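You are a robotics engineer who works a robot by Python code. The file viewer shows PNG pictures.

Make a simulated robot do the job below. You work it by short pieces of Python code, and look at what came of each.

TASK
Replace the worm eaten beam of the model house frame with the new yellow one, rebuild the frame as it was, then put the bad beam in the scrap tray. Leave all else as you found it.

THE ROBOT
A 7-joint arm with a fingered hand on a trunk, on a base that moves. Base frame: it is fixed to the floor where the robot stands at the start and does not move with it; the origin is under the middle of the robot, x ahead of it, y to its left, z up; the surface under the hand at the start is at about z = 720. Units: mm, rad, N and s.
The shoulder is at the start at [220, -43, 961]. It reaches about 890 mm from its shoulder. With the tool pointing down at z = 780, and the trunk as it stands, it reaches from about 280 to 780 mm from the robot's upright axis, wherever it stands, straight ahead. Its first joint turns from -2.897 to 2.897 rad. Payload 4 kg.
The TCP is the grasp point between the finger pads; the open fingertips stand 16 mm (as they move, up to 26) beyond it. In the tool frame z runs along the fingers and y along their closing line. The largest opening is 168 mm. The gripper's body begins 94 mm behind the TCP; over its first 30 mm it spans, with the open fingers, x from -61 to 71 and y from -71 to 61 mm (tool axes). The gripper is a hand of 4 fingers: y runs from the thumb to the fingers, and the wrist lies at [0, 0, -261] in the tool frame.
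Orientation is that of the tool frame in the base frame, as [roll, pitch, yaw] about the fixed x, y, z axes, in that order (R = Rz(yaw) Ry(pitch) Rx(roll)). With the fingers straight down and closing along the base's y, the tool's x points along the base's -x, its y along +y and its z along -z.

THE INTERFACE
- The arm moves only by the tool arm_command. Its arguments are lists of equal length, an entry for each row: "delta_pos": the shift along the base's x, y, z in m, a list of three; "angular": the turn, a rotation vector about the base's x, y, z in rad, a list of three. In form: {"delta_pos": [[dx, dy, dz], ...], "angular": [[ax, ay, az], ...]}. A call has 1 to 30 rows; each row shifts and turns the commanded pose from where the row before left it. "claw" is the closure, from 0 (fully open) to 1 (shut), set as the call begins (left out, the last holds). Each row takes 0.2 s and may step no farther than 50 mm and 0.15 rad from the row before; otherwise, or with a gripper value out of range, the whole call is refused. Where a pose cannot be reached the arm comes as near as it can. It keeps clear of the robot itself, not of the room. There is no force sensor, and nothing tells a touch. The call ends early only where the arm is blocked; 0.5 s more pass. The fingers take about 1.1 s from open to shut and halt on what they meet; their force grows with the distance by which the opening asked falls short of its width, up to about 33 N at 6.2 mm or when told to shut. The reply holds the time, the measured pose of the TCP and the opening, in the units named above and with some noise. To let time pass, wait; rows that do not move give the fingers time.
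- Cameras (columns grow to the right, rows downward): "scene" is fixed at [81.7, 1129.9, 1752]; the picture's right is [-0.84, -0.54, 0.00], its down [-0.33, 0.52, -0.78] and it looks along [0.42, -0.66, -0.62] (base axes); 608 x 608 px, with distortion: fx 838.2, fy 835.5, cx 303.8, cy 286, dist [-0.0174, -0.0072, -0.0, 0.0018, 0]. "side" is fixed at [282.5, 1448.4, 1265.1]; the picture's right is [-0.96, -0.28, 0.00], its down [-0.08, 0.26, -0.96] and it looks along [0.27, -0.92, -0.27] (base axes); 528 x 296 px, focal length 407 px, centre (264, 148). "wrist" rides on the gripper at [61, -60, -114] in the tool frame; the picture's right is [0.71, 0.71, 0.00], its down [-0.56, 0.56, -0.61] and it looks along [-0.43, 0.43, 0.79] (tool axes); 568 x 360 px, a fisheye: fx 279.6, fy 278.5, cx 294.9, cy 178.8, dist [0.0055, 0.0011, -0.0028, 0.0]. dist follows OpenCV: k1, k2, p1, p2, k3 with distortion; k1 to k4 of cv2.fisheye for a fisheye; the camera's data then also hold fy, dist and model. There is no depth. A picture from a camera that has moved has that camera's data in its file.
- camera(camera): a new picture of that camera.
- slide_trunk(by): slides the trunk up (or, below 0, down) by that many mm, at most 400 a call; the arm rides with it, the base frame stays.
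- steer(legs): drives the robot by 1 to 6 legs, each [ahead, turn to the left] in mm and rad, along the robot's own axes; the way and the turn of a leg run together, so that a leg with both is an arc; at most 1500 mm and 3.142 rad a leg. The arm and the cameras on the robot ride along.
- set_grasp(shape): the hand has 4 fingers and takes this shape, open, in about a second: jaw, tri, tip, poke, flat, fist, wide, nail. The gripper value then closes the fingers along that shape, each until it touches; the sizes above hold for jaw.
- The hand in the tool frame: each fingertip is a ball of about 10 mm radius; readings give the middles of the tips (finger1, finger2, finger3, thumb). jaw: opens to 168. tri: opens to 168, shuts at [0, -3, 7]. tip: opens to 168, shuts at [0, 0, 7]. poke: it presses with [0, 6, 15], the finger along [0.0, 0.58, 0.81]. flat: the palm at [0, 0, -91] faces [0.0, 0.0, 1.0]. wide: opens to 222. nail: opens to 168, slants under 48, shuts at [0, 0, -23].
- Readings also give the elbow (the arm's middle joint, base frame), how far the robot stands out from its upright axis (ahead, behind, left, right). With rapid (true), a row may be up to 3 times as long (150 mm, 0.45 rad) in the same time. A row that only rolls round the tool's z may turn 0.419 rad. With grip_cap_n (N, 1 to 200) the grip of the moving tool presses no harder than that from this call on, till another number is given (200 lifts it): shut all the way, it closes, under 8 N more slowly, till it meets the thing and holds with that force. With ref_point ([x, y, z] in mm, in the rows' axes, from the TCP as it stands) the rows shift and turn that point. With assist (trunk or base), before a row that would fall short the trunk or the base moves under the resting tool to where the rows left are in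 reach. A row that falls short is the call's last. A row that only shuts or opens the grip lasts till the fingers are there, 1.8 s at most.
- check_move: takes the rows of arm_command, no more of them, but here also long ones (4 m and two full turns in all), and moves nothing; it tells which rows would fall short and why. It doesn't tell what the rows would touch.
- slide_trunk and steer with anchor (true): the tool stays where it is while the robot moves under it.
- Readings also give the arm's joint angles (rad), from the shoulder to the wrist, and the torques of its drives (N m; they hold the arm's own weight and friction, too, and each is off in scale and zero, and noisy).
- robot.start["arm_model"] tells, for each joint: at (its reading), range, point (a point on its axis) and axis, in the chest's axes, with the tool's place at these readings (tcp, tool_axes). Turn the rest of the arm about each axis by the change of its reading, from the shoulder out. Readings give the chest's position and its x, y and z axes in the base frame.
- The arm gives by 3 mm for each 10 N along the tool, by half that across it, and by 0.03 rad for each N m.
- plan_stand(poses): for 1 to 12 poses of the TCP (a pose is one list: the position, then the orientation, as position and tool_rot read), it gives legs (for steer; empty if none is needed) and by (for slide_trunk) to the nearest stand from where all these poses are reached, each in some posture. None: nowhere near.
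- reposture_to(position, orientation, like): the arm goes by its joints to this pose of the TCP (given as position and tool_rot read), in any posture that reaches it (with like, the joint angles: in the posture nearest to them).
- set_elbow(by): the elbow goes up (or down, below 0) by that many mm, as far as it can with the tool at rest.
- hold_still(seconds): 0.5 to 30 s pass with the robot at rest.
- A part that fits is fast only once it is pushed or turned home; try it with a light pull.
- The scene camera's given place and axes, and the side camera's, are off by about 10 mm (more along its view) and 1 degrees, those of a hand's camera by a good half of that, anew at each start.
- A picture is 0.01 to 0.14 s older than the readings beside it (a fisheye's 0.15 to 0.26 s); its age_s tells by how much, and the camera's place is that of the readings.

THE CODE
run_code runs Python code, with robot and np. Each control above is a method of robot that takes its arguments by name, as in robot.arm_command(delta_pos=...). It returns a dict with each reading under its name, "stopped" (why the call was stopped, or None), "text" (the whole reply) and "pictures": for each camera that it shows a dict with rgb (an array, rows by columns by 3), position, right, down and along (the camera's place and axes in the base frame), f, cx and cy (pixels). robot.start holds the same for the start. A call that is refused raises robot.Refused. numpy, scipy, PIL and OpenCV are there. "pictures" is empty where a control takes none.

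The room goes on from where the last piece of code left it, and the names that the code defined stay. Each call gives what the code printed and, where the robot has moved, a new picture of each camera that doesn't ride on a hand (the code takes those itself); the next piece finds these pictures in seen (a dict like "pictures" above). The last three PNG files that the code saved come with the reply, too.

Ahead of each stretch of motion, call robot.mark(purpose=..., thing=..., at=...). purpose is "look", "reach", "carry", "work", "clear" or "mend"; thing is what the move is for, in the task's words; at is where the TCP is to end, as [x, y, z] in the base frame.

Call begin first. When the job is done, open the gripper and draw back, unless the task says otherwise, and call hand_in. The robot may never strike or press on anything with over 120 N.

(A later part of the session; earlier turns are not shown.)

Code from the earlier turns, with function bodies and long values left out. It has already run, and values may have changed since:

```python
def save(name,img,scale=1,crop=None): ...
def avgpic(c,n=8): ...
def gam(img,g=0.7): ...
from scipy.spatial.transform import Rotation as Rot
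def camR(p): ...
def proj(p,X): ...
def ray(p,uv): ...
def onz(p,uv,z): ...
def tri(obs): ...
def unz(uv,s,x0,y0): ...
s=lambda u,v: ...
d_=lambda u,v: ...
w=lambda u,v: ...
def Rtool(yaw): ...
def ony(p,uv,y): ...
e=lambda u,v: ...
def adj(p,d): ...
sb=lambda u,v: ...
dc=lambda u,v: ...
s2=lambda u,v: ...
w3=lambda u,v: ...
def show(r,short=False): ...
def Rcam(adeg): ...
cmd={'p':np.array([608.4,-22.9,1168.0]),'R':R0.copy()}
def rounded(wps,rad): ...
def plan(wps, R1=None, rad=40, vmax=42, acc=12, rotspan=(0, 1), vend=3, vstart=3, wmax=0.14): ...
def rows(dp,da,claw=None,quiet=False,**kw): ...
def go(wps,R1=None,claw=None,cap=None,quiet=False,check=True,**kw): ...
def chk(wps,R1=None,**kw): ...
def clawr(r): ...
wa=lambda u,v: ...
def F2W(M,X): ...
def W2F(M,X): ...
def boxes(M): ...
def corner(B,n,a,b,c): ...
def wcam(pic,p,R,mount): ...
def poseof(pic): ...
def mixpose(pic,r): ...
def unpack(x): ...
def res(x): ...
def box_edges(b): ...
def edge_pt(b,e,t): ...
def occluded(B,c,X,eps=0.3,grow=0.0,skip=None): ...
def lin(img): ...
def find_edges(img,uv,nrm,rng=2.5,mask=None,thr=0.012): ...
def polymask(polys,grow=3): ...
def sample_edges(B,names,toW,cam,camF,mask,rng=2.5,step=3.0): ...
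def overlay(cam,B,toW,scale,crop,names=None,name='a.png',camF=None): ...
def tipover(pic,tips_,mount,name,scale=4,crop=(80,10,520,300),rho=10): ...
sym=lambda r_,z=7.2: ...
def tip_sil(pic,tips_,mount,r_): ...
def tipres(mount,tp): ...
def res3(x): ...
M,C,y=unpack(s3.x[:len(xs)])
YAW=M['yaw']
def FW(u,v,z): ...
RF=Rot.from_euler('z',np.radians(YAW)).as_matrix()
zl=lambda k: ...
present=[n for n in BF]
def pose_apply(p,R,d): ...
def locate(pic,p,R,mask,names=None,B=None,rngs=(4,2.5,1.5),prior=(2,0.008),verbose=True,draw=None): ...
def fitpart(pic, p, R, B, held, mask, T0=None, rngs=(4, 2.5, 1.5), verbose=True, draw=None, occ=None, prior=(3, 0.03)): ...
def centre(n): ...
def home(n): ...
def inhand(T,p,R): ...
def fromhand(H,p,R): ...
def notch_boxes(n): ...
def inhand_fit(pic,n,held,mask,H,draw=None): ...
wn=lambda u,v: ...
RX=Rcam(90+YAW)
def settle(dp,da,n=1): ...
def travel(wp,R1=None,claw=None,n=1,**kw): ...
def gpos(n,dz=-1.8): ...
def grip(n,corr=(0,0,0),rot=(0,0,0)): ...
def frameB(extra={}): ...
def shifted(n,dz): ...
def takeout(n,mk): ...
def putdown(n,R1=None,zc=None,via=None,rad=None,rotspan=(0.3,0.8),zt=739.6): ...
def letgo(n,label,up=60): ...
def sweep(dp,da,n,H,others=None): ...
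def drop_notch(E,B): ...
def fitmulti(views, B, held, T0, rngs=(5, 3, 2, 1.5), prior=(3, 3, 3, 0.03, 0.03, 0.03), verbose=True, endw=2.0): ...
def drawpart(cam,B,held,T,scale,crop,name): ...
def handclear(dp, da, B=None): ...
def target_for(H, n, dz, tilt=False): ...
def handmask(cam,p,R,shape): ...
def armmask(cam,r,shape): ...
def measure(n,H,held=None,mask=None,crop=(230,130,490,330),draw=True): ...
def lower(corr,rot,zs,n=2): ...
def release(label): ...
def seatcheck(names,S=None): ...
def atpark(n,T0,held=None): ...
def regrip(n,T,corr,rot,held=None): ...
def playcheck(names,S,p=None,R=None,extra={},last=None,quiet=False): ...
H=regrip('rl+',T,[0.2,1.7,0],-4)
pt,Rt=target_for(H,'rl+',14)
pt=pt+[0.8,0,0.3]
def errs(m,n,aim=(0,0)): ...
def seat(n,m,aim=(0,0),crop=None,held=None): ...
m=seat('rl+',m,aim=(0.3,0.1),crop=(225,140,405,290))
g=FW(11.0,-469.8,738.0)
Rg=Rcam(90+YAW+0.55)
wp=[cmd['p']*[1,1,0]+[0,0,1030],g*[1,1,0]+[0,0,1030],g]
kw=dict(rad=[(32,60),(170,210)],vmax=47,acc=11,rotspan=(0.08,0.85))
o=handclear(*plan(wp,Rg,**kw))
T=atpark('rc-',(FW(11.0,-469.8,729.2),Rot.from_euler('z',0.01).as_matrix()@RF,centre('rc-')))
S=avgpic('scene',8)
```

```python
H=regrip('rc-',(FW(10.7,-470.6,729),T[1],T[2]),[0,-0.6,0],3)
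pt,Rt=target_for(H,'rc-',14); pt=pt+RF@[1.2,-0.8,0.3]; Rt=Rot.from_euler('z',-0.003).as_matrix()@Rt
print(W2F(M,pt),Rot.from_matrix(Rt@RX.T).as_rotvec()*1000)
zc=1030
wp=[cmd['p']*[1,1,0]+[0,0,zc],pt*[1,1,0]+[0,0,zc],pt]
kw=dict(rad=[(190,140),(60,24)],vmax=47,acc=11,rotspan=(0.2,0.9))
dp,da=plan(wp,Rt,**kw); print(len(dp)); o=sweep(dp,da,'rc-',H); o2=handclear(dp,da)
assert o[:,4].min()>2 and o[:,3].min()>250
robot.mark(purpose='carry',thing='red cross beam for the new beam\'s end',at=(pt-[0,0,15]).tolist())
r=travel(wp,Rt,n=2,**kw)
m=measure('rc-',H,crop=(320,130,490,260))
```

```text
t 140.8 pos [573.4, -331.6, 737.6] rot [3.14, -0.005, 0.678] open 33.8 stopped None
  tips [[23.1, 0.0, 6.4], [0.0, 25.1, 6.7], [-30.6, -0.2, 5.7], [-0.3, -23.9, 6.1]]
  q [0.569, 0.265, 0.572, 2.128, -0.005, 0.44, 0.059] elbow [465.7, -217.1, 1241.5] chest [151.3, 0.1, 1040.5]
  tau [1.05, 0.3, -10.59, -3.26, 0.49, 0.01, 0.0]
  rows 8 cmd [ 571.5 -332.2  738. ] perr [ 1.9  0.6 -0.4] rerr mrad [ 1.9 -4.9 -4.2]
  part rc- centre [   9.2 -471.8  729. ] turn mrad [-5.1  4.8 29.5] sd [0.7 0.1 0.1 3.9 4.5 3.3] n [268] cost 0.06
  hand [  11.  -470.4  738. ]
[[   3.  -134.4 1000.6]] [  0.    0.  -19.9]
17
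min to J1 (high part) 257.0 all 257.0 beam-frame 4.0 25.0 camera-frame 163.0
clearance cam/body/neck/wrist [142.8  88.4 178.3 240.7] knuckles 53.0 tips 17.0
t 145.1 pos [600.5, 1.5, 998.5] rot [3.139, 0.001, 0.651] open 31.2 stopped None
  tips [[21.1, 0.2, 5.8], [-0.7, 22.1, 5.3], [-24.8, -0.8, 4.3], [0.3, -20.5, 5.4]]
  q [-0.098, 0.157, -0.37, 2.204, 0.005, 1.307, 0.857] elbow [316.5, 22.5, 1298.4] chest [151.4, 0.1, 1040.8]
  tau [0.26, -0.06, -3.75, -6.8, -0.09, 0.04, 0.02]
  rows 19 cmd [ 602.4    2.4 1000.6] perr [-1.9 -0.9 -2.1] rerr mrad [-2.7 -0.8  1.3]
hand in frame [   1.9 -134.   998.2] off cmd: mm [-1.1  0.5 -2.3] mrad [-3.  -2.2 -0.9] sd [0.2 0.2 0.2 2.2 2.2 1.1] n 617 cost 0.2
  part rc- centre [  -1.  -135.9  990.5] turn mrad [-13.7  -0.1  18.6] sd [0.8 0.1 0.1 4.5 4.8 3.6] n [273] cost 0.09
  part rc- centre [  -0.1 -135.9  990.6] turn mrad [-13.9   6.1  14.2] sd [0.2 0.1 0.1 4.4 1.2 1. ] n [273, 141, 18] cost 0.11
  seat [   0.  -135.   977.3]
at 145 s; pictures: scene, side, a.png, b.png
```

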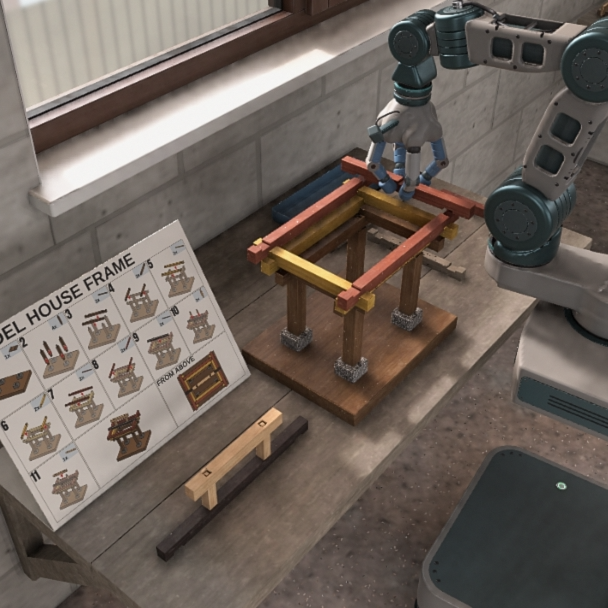

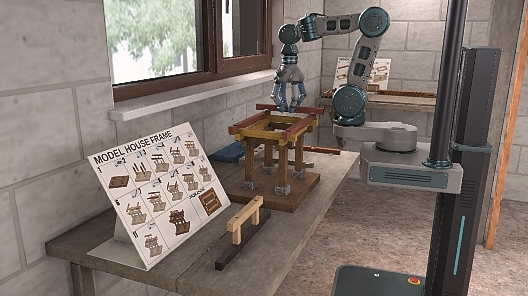

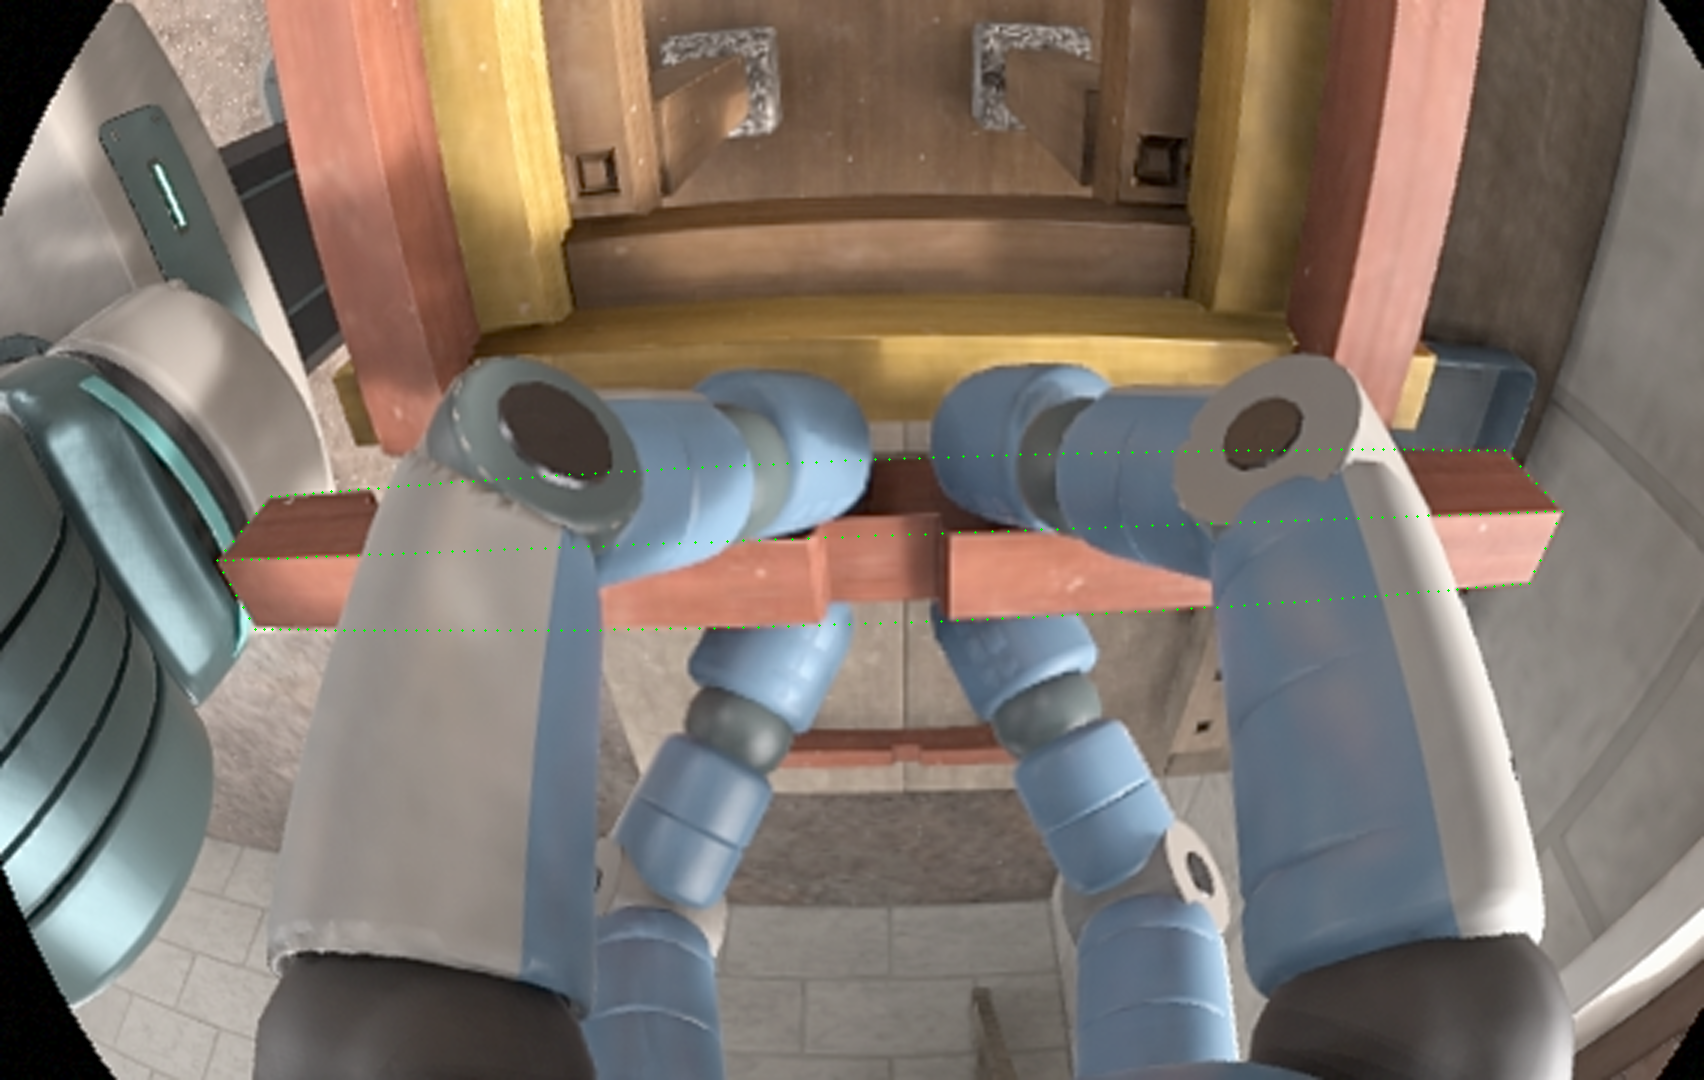

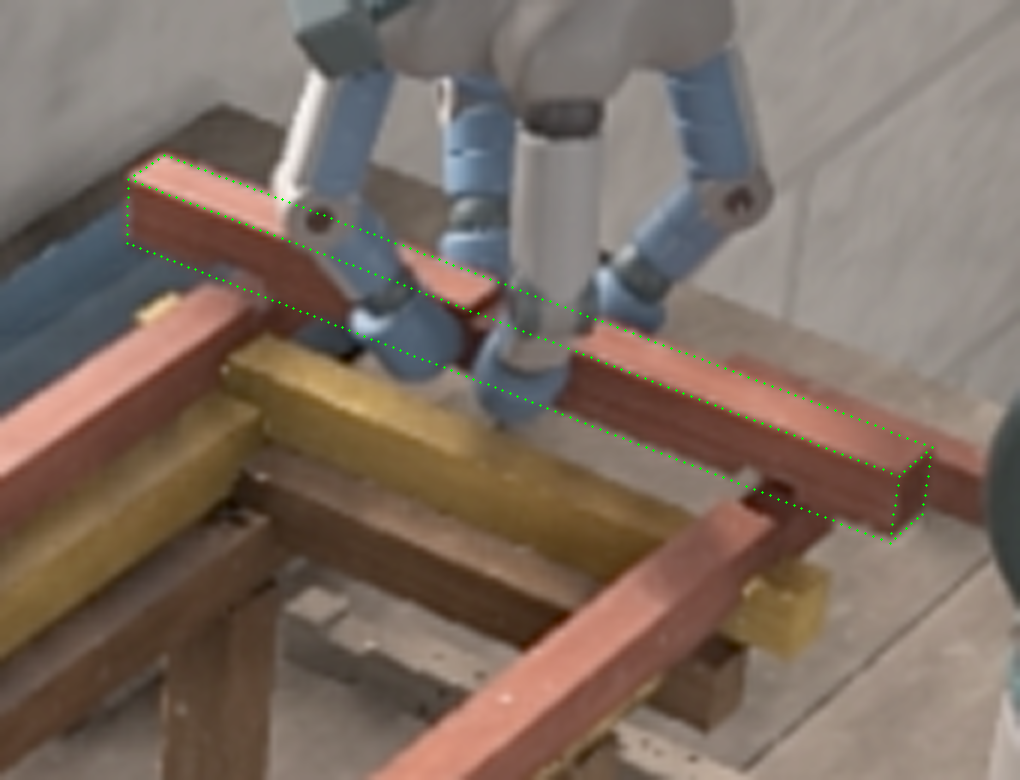

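```python
def errs(m,n,aim=(0,0,0)):
    t,Q,c=m['Tj']; e_=W2F(M,t)[0]-centre(n)-np.r_[aim[:2],0]; return e_,Rot.from_matrix(RF.T@Q).as_rotvec()*1000-[0,0,aim[2]]
m=seat('rc-',m,aim=(0.6,0,-3),crop=(320,130,490,260))
```

```text
t 146.6 pos [603.1, 3.9, 991.2] rot [3.14, -0.003, 0.638] open 31.9 stopped None
  tips [[21.1, 0.2, 5.4], [-0.7, 22.1, 5.3], [-24.8, -0.8, 4.3], [0.3, -20.5, 5.4]]
  q [-0.105, 0.161, -0.36, 2.215, 0.003, 1.285, 0.874] elbow [319.7, 22.1, 1298.8] chest [151.3, 0.1, 1040.8]
  tau [0.08, -0.04, -3.61, -6.76, -0.02, 0.01, 0.01]
  rows 5 cmd [603.2   3.2 994.3] perr [-0.1  0.7 -3.1] rerr mrad [1.  0.8 5.5]
hand in frame [   3.6 -132.5  992.6] off cmd: mm [-0.1  1.  -1.7] mrad [-1.2  0.7  2. ] sd [0.2 0.1 0.2 2.2 2.2 1.2] n 596 cost 0.22
  part rc- centre [   0.4 -134.3  985.1] turn mrad [ 5.  -5.6  3.6] sd [0.8 0.1 0.1 4.9 4.7 3.6] n [274] cost 0.11
  part rc- centre [   1.4 -134.3  985.2] turn mrad [ 3.3  1.  -1.3] sd [0.2 0.1 0.1 4.6 1.2 1. ] n [275, 138, 17] cost 0.11
  seat [   0.  -135.   977.3]
t 148.1 pos [601.1, 3.8, 984.2] rot [3.138, -0.001, 0.636] open 31.9 stopped None
  tips [[21.1, 0.2, 5.4], [-0.7, 22.1, 5.3], [-24.8, -0.8, 4.3], [0.3, -20.5, 5.4]]
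  q [-0.105, 0.161, -0.356, 2.241, 0.005, 1.255, 0.873] elbow [317.7, 20.5, 1301.0] chest [151.3, -0.0, 1040.8]
  tau [-0.27, -0.3, -3.28, -5.87, 0.01, 0.11, -0.03]
  rows 5 cmd [602.5   2.9 985.2] perr [-1.4  0.9 -1. ] rerr mrad [-1.8  1.3  4.7]
hand in frame [   2.8 -133.   984.5] off cmd: mm [-0.3  1.  -0.7] mrad [-5.2  1.3  1. ] sd [0.2 0.1 0.1 2.1 1.9 1.1] n 589 cost 0.18
  part rc- centre [   0.1 -134.8  977.1] turn mrad [-9.2  0.1 -3.2] sd [0.8 0.1 0.1 4.7 4.7 3.6] n [272] cost 0.1
  part rc- centre [   0.7 -134.8  977.1] turn mrad [-10.7   4.   -6.2] sd [0.2 0.1 0.1 4.5 1.1 0.9] n [269, 136, 17] cost 0.1
  seat [   0.  -135.   977.3]
at 148 s; pictures: scene, side, a.png, b.png
```

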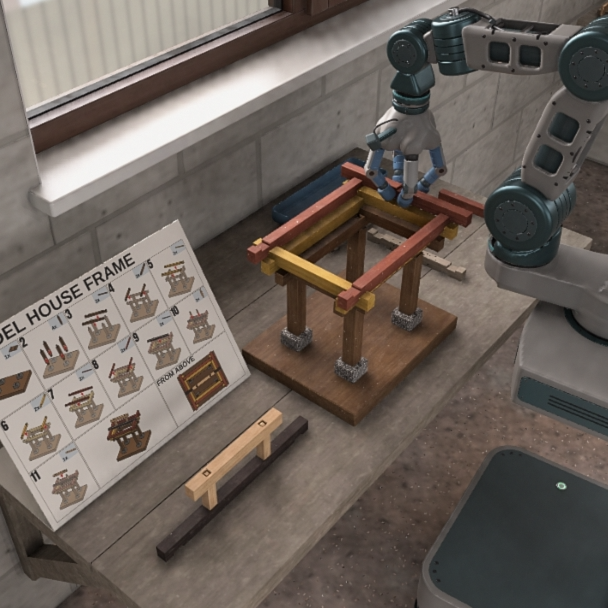

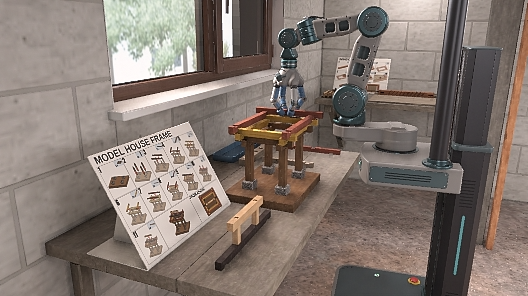

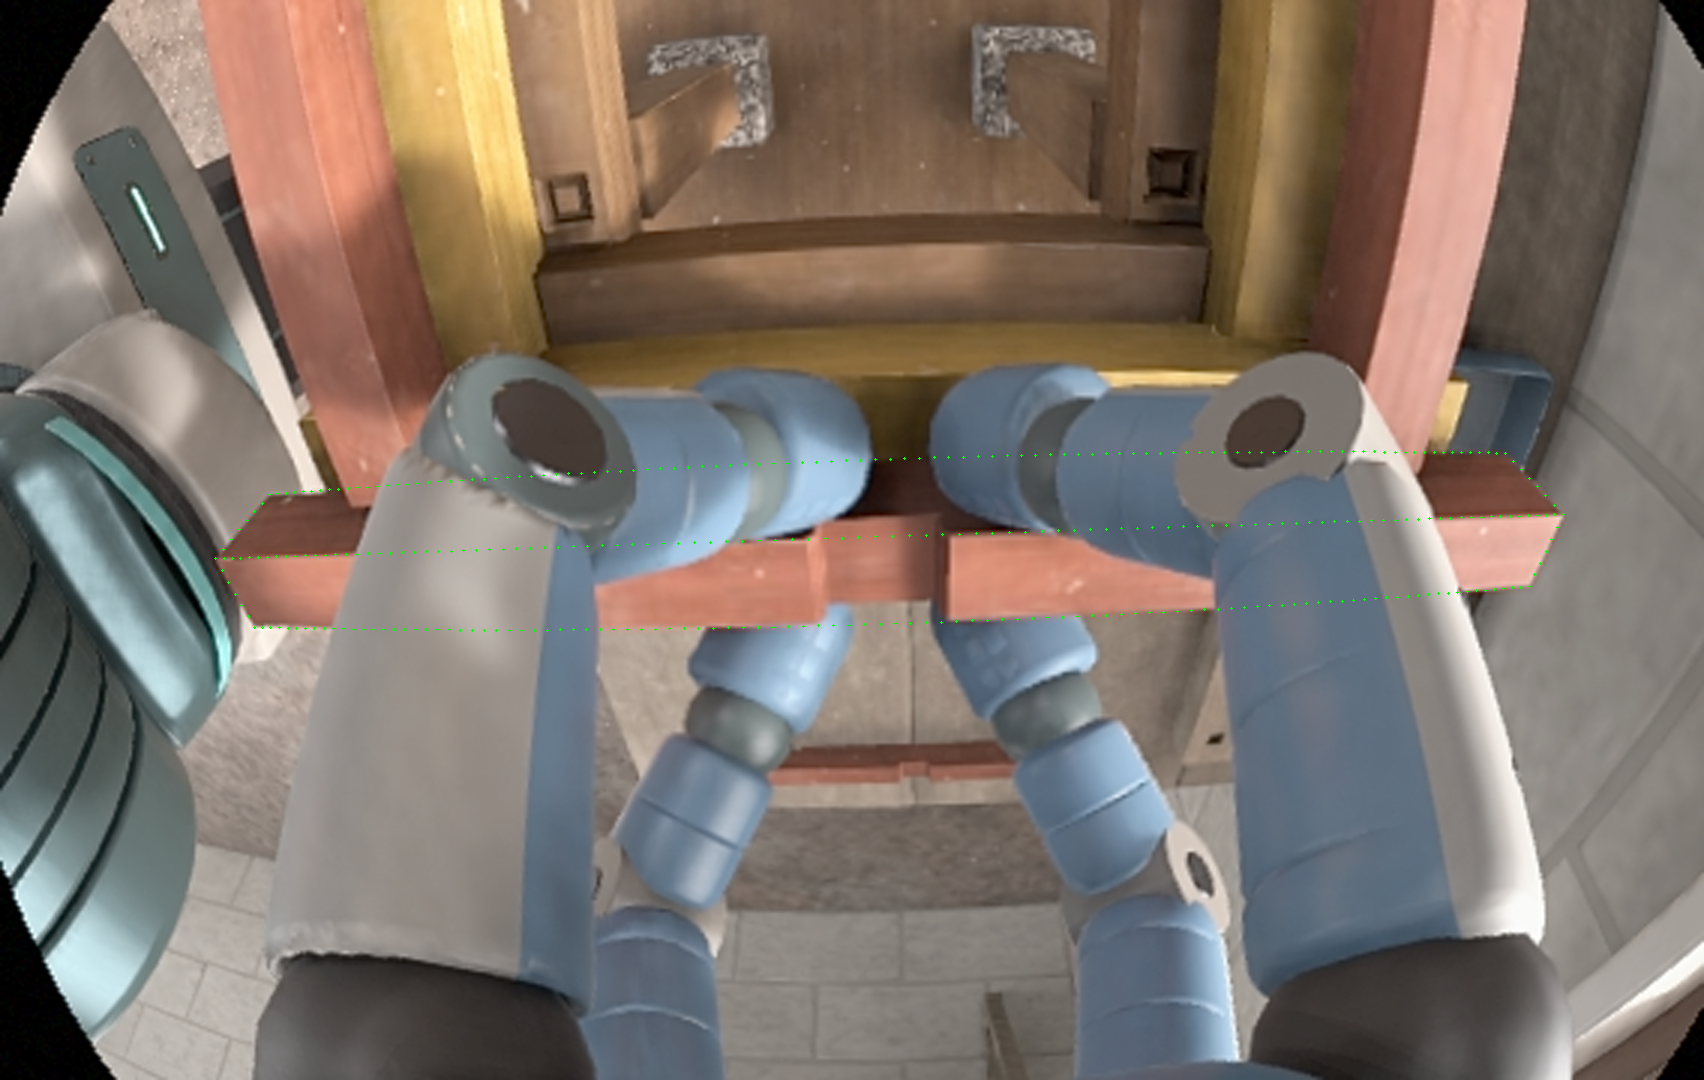

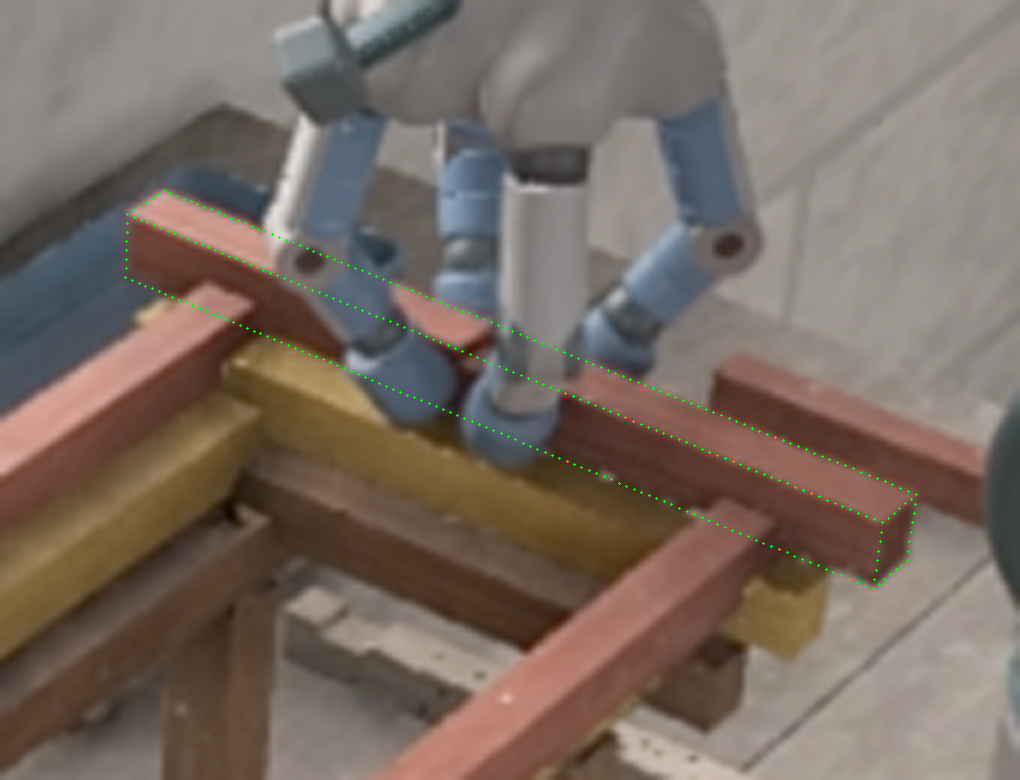

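```python
present.append('rc-')
release('red cross beam')
g=FW(9.5,-527.3,738.9); Rg=Rcam(90+YAW+0.2)
robot.mark(purpose='reach',thing='red cross beam for the far end',at=g.tolist())
wp=[cmd['p']*[1,1,0]+[0,0,1040],g*[1,1,0]+[0,0,1040],g]; kw=dict(rad=[(28,60),(190,220)],vmax=47,acc=11,rotspan=(0.15,0.85))
o=handclear(*plan(wp,Rg,**kw)); assert o.min()>2
r=travel(wp,Rg,n=2,**kw)
T=atpark('rc+',(FW(9.5,-527.3,729.2),Rot.from_euler('z',0.004).as_matrix()@RF,centre('rc+')))
S=avgpic('scene',8); _=playcheck(['rc-','yc+','rl-','rl+'],S); save('b.png',gam(S['rgb']),5,(230,130,530,330))
```

```text
t 149.5 pos [601.1, 3.9, 983.7] rot [3.14, -0.001, 0.638] open 65.1 stopped None
  rows 1 cmd [602.5   2.9 985.2] perr [-1.4  1.  -1.5] rerr mrad [-0.2  2.5  6.7]
clearance cam/body/neck/wrist [132.3  53.  143.  207. ] knuckles 37.0 tips 6.0
t 153.9 pos [563.8, -388.2, 739.2] rot [3.141, 0.0, 0.676] open 65.1 stopped None
  tips [[40.5, 0.0, 7.1], [0.2, 42.1, 6.7], [-41.7, -0.2, 6.6], [0.6, -42.4, 5.9]]
  q [0.658, 0.258, 0.648, 1.967, 0.0, 0.525, -0.021] elbow [456.9, -250.8, 1230.0] chest [151.3, -0.1, 1040.8]
  tau [0.32, -0.41, -12.52, -4.08, -0.03, -0.02, 0.0]
  rows 20 cmd [ 563.4 -388.5  738.9] perr [0.4 0.3 0.3] rerr mrad [-0.5 -0.4  3. ]
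  part rc+ centre [   8.3 -528.5  729. ] turn mrad [-0.3 -0.4  7.8] sd [0.8 0.3 0.4 3.1 3.8 3. ] n [262] cost 0.03
  hand [   9.5 -527.3  738.9] yaw rel RX mrad 3.490658503988803
   rc- du dv yaw [ 1.   0.  -2.2] n 233
   yc+ du dv yaw [ 0.7  0.  -4.2] n 182
   rl- du dv yaw [0.7 0.1 0.3] n 237
   rl+ du dv yaw [ 0.9 -0.  -0.3] n 228
at 154 s; pictures: scene, side, a.png, b.png
```

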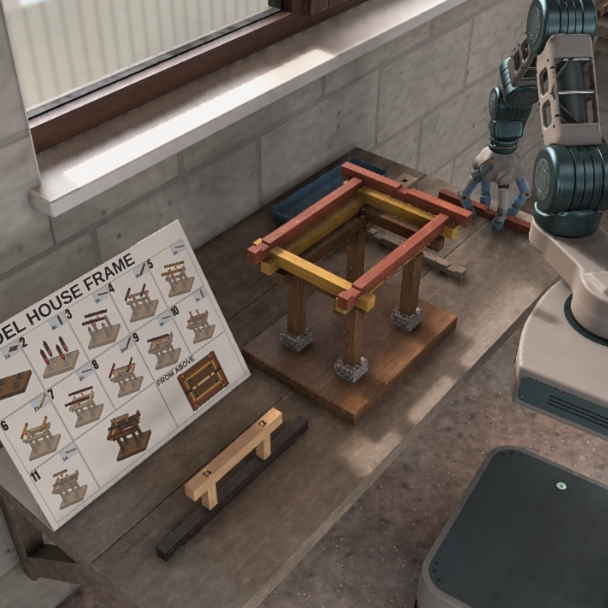

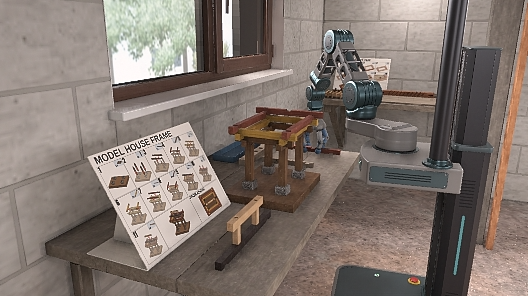

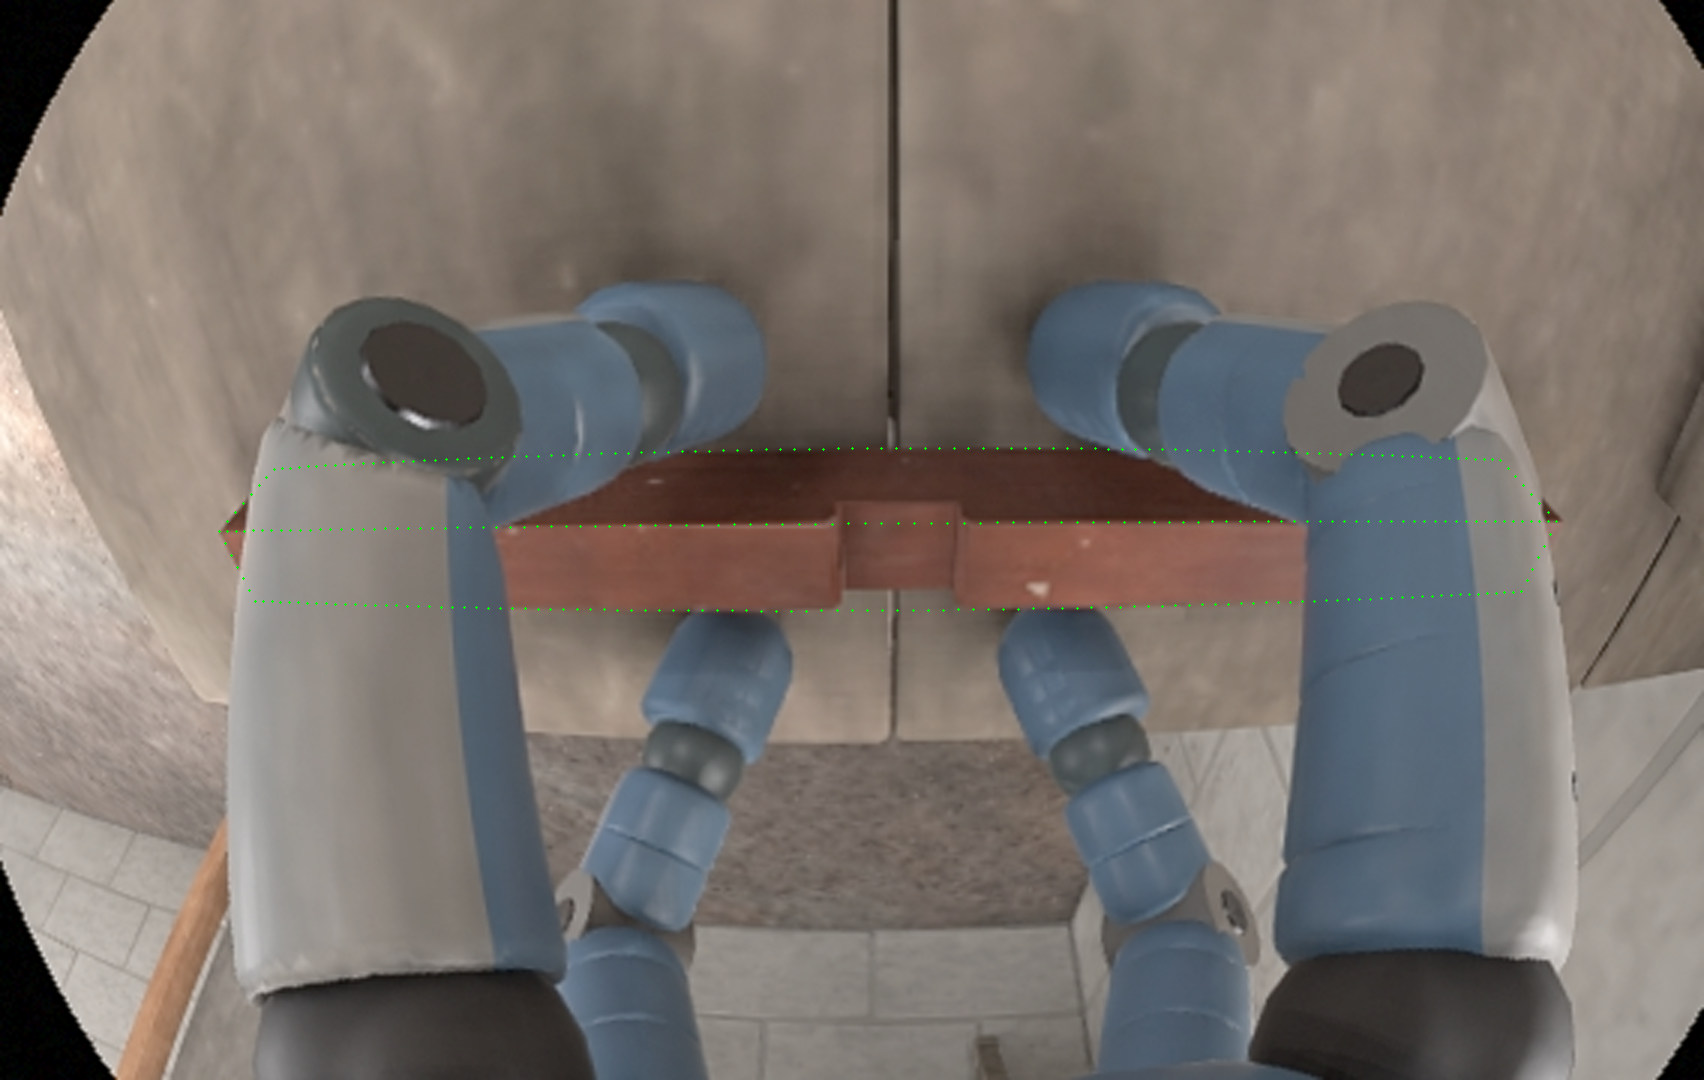

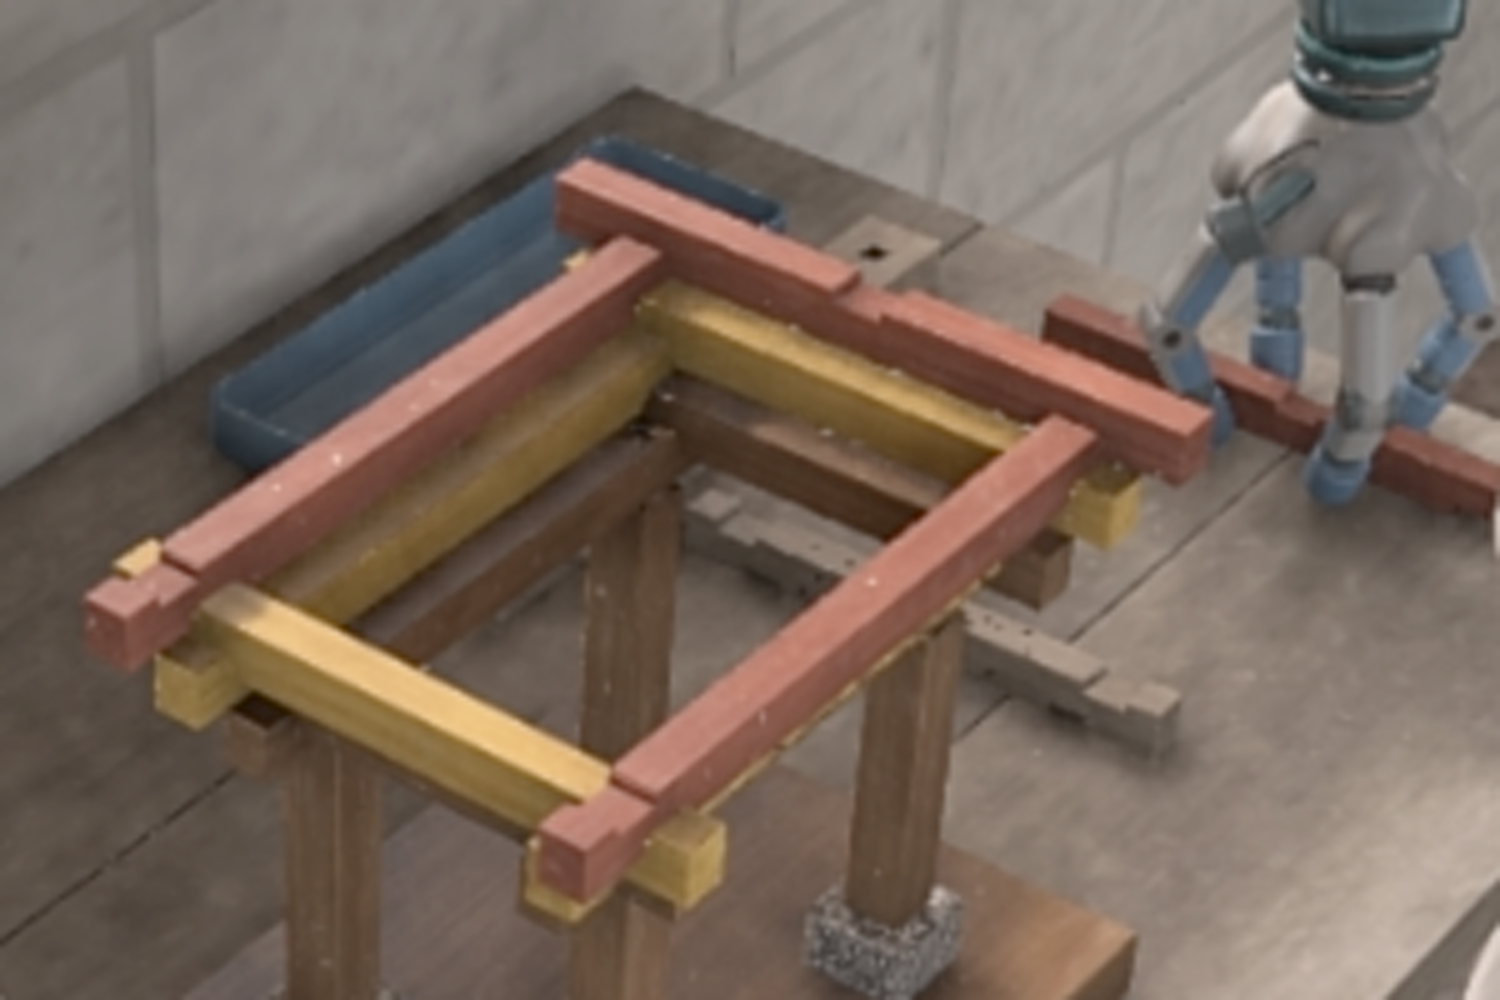

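```python
H=regrip('rc+',T,[-0.4,-0.8,0],2.5)
pt,Rt=target_for(H,'rc+',14.5); pt=pt+RF@[1.2,-0.3,0.5]
print(W2F(M,pt),Rot.from_matrix(Rt@RX.T).as_rotvec()*1000)
zc=1040
wp=[cmd['p']*[1,1,0]+[0,0,zc],FW(14,-100,zc),pt*[1,1,0]+[0,0,zc],pt]
kw=dict(rad=[(190,170),80,(70,32)],vmax=47,acc=11,rotspan=(0.2,0.9))
dp,da=plan(wp,Rt,**kw); print(len(dp)); o=sweep(dp,da,'rc+',H); o2=handclear(dp,da)
assert o[:,4].min()>2 and o[:,3].min()>250
robot.mark(purpose='carry',thing='red cross beam for the far end',at=(pt-[0,0,15]).tolist())
r=travel(wp,Rt,n=2,**kw)
m=measure('rc+',H,crop=(225,190,395,330))
```

```text
t 155.9 pos [562.3, -390.3, 737.3] rot [3.141, 0.0, 0.676] open 27.2 stopped None
  tips [[21.4, 0.0, 5.6], [-0.4, 23.5, 6.0], [-24.1, 0.1, 6.3], [-0.2, -20.7, 5.9]]
  q [0.66, 0.258, 0.651, 1.963, 0.0, 0.527, -0.024] elbow [457.9, -250.3, 1228.1] chest [151.4, -0.1, 1040.7]
  tau [-0.15, -0.11, -12.7, -4.0, -0.01, 0.0, 0.01]
  rows 8 cmd [ 562.9 -389.3  738.9] perr [-0.6 -1.  -1.6] rerr mrad [-0.5 -0.4  0.5]
  part rc+ centre [   9.2 -529.7  730.1] turn mrad [ 2.8 -2.8 20.4] sd [0.6 0.1 0.1 4.  4.1 3. ] n [268] cost 0.04
  hand [   9.1 -528.1  738.9]
[[   1.1  136.3 1001.1]] [  0.    0.  -14.4]
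24
min to J1 (high part) 268.0 all 268.0 beam-frame 5.0 29.0 camera-frame 172.0
clearance cam/body/neck/wrist [151.7  89.  178.9 241.7] knuckles 55.0 tips 17.0
t 161.2 pos [631.3, 269.8, 999.3] rot [-3.141, 0.0, 0.654] open 26.8 stopped None
  tips [[21.4, 0.0, 5.6], [-0.4, 23.5, 6.0], [-24.1, 0.1, 6.3], [-0.2, -20.7, 5.9]]
  q [-0.604, 0.051, 0.045, 1.792, 0.0, 1.304, 1.471] elbow [388.9, 118.7, 1303.0] chest [151.6, -0.1, 1041.4]
  tau [0.43, 0.14, -9.13, -6.47, -0.11, -0.07, 0.06]
  rows 26 cmd [ 631.8  271.6 1001.1] perr [-0.5 -1.8 -1.8] rerr mrad [ 0.5  0.4 -1.2]
hand in frame [   1.   135.7 1000. ] off cmd: mm [-0.1 -0.6 -1.1] mrad [-2.9 -0.6  2.3] sd [0.2 0.1 0.2 0.8 1.6 0.9] n 414 cost 0.16
  part rc+ centre [  1.9 134.  991.8] turn mrad [-8.6  4.1  7.1] sd [0.8 0.1 0.1 4.8 4.9 3.7] n [269] cost 0.07
  part rc+ centre [  2.6 134.  991.8] turn mrad [-11.7   8.6   3.8] sd [0.1 0.1 0.1 4.6 0.9 0.7] n [272, 118, 26] cost 0.08
  seat [  0.  135.  977.3]
at 161 s; pictures: scene, side, a.png, b.png
```

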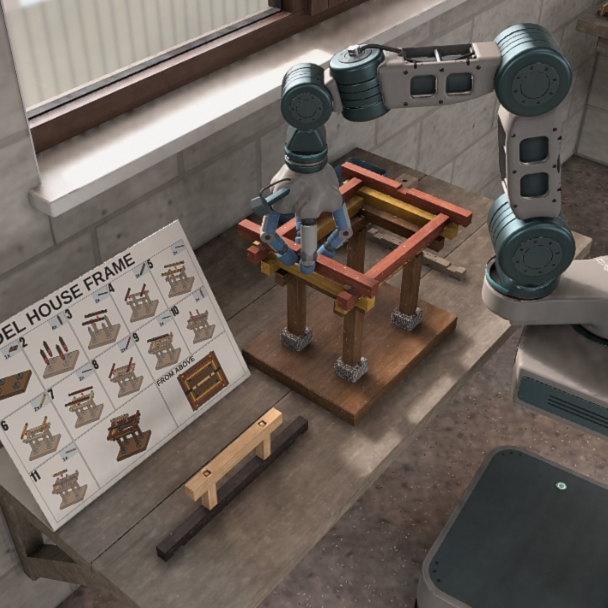

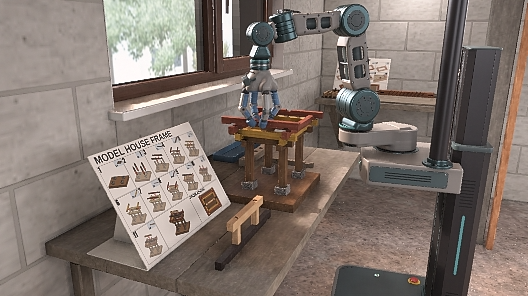

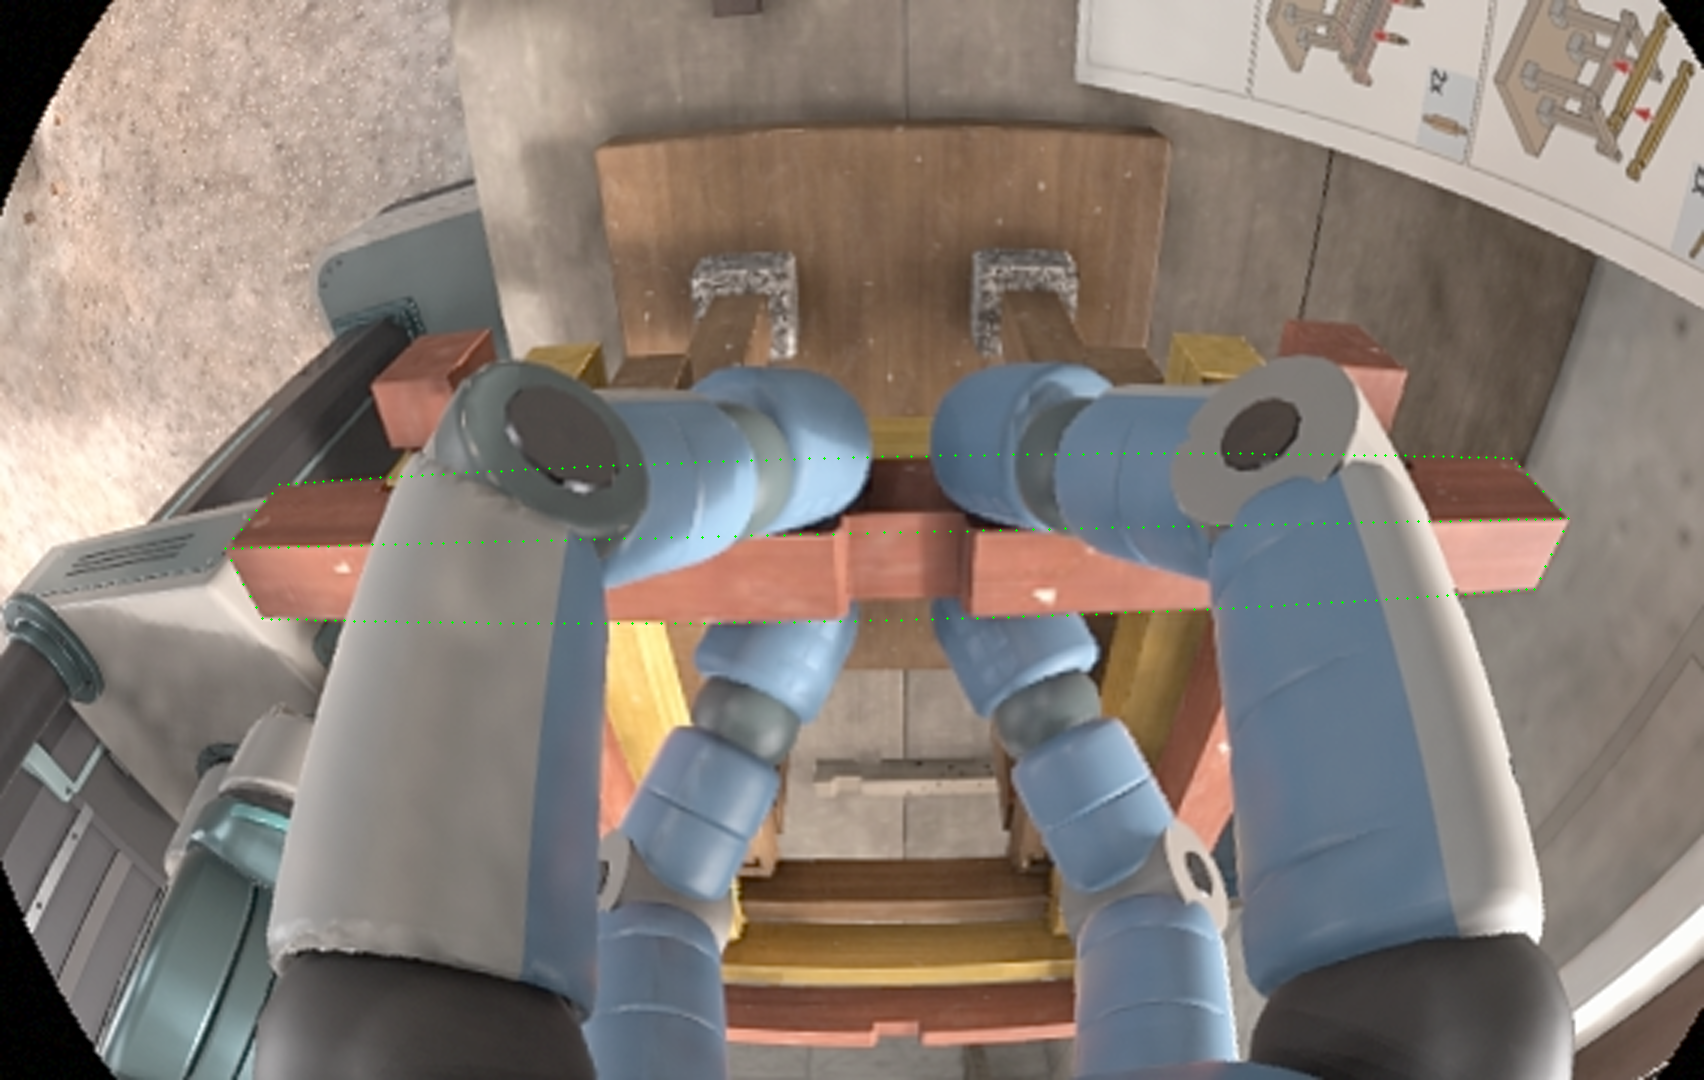

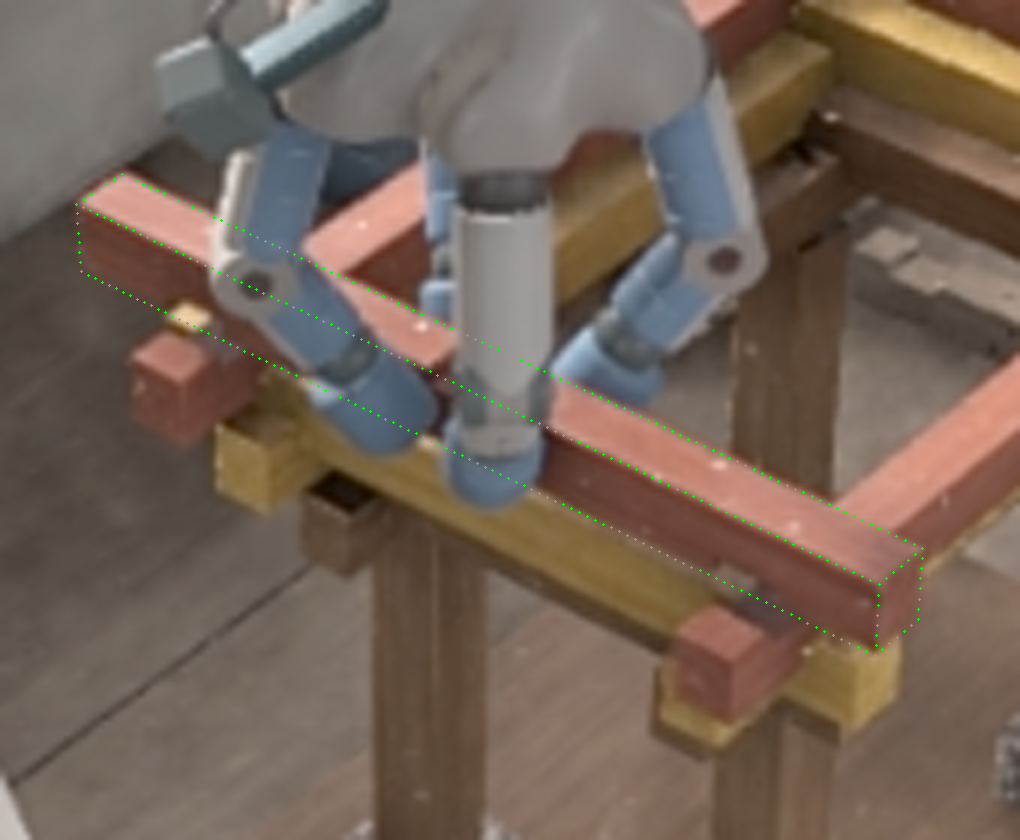

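```python
m=seat('rc+',m,aim=(0.7,0,0),crop=(225,190,395,330))
```

```text
t 162.3 pos [628.8, 271.6, 992.3] rot [3.14, -0.01, 0.655] open 26.5 stopped None
  tips [[21.4, 0.0, 5.6], [-0.4, 23.5, 6.0], [-24.1, 0.1, 6.3], [-0.2, -20.7, 5.9]]
  q [-0.609, 0.049, 0.04, 1.826, 0.0, 1.269, 1.477] elbow [386.2, 118.2, 1300.2] chest [151.7, -0.0, 1041.4]
  tau [-0.13, -0.05, -8.86, -6.63, -0.04, -0.02, 0.02]
  rows 5 cmd [630.  272.8 993.6] perr [-1.2 -1.2 -1.3] rerr mrad [ 5.5 -2.9  3.7]
hand in frame [ -1.  137.  992.4] off cmd: mm [-0.2 -0.3 -1.2] mrad [ 4.  -0.8  5.7] sd [0.2 0.1 0.2 0.8 1.6 0.9] n 377 cost 0.14
  part rc+ centre [  0.7 135.4 984.2] turn mrad [-11.6  -3.2   2.1] sd [0.8 0.1 0.1 4.8 4.8 3.6] n [271] cost 0.08
  part rc+ centre [  0.7 135.4 984.2] turn mrad [-13.4  -2.7   1.6] sd [0.1 0.1 0.1 4.6 0.9 0.7] n [271, 121, 27] cost 0.08
  seat [  0.  135.  977.3]
t 163.6 pos [629.4, 271.9, 984.4] rot [3.14, -0.008, 0.655] open 26.5 stopped None
  tips [[21.4, 0.0, 5.6], [-0.4, 23.5, 6.0], [-24.1, 0.1, 6.3], [-0.2, -20.7, 5.9]]
  q [-0.611, 0.049, 0.045, 1.845, -0.002, 1.244, 1.478] elbow [388.8, 120.8, 1301.9] chest [151.6, -0.2, 1041.4]
  tau [0.01, -0.02, -8.54, -6.19, -0.2, -0.11, 0.03]
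  rows 5 cmd [629.9 272.5 985.5] perr [-0.5 -0.6 -1.1] rerr mrad [ 4.3 -1.4  4.8]
hand in frame [ -1.4 136.8 985.2] off cmd: mm [-0.6 -0.2 -0.3] mrad [ 4.2 -3.4  4.8] sd [0.2 0.1 0.2 0.7 1.8 1. ] n 309 cost 0.17
  part rc+ centre [  0.5 135.2 977.1] turn mrad [-6.   1.4 -2.3] sd [0.8 0.1 0.1 4.9 4.9 3.8] n [272] cost 0.08
  part rc+ centre [  0.4 135.2 977. ] turn mrad [-6.7  0.6 -2.2] sd [0.1 0.1 0.1 5.  0.9 0.7] n [270, 118, 25] cost 0.11
  seat [  0.  135.  977.3]
at 164 s; pictures: scene, side, a.png, b.png
```

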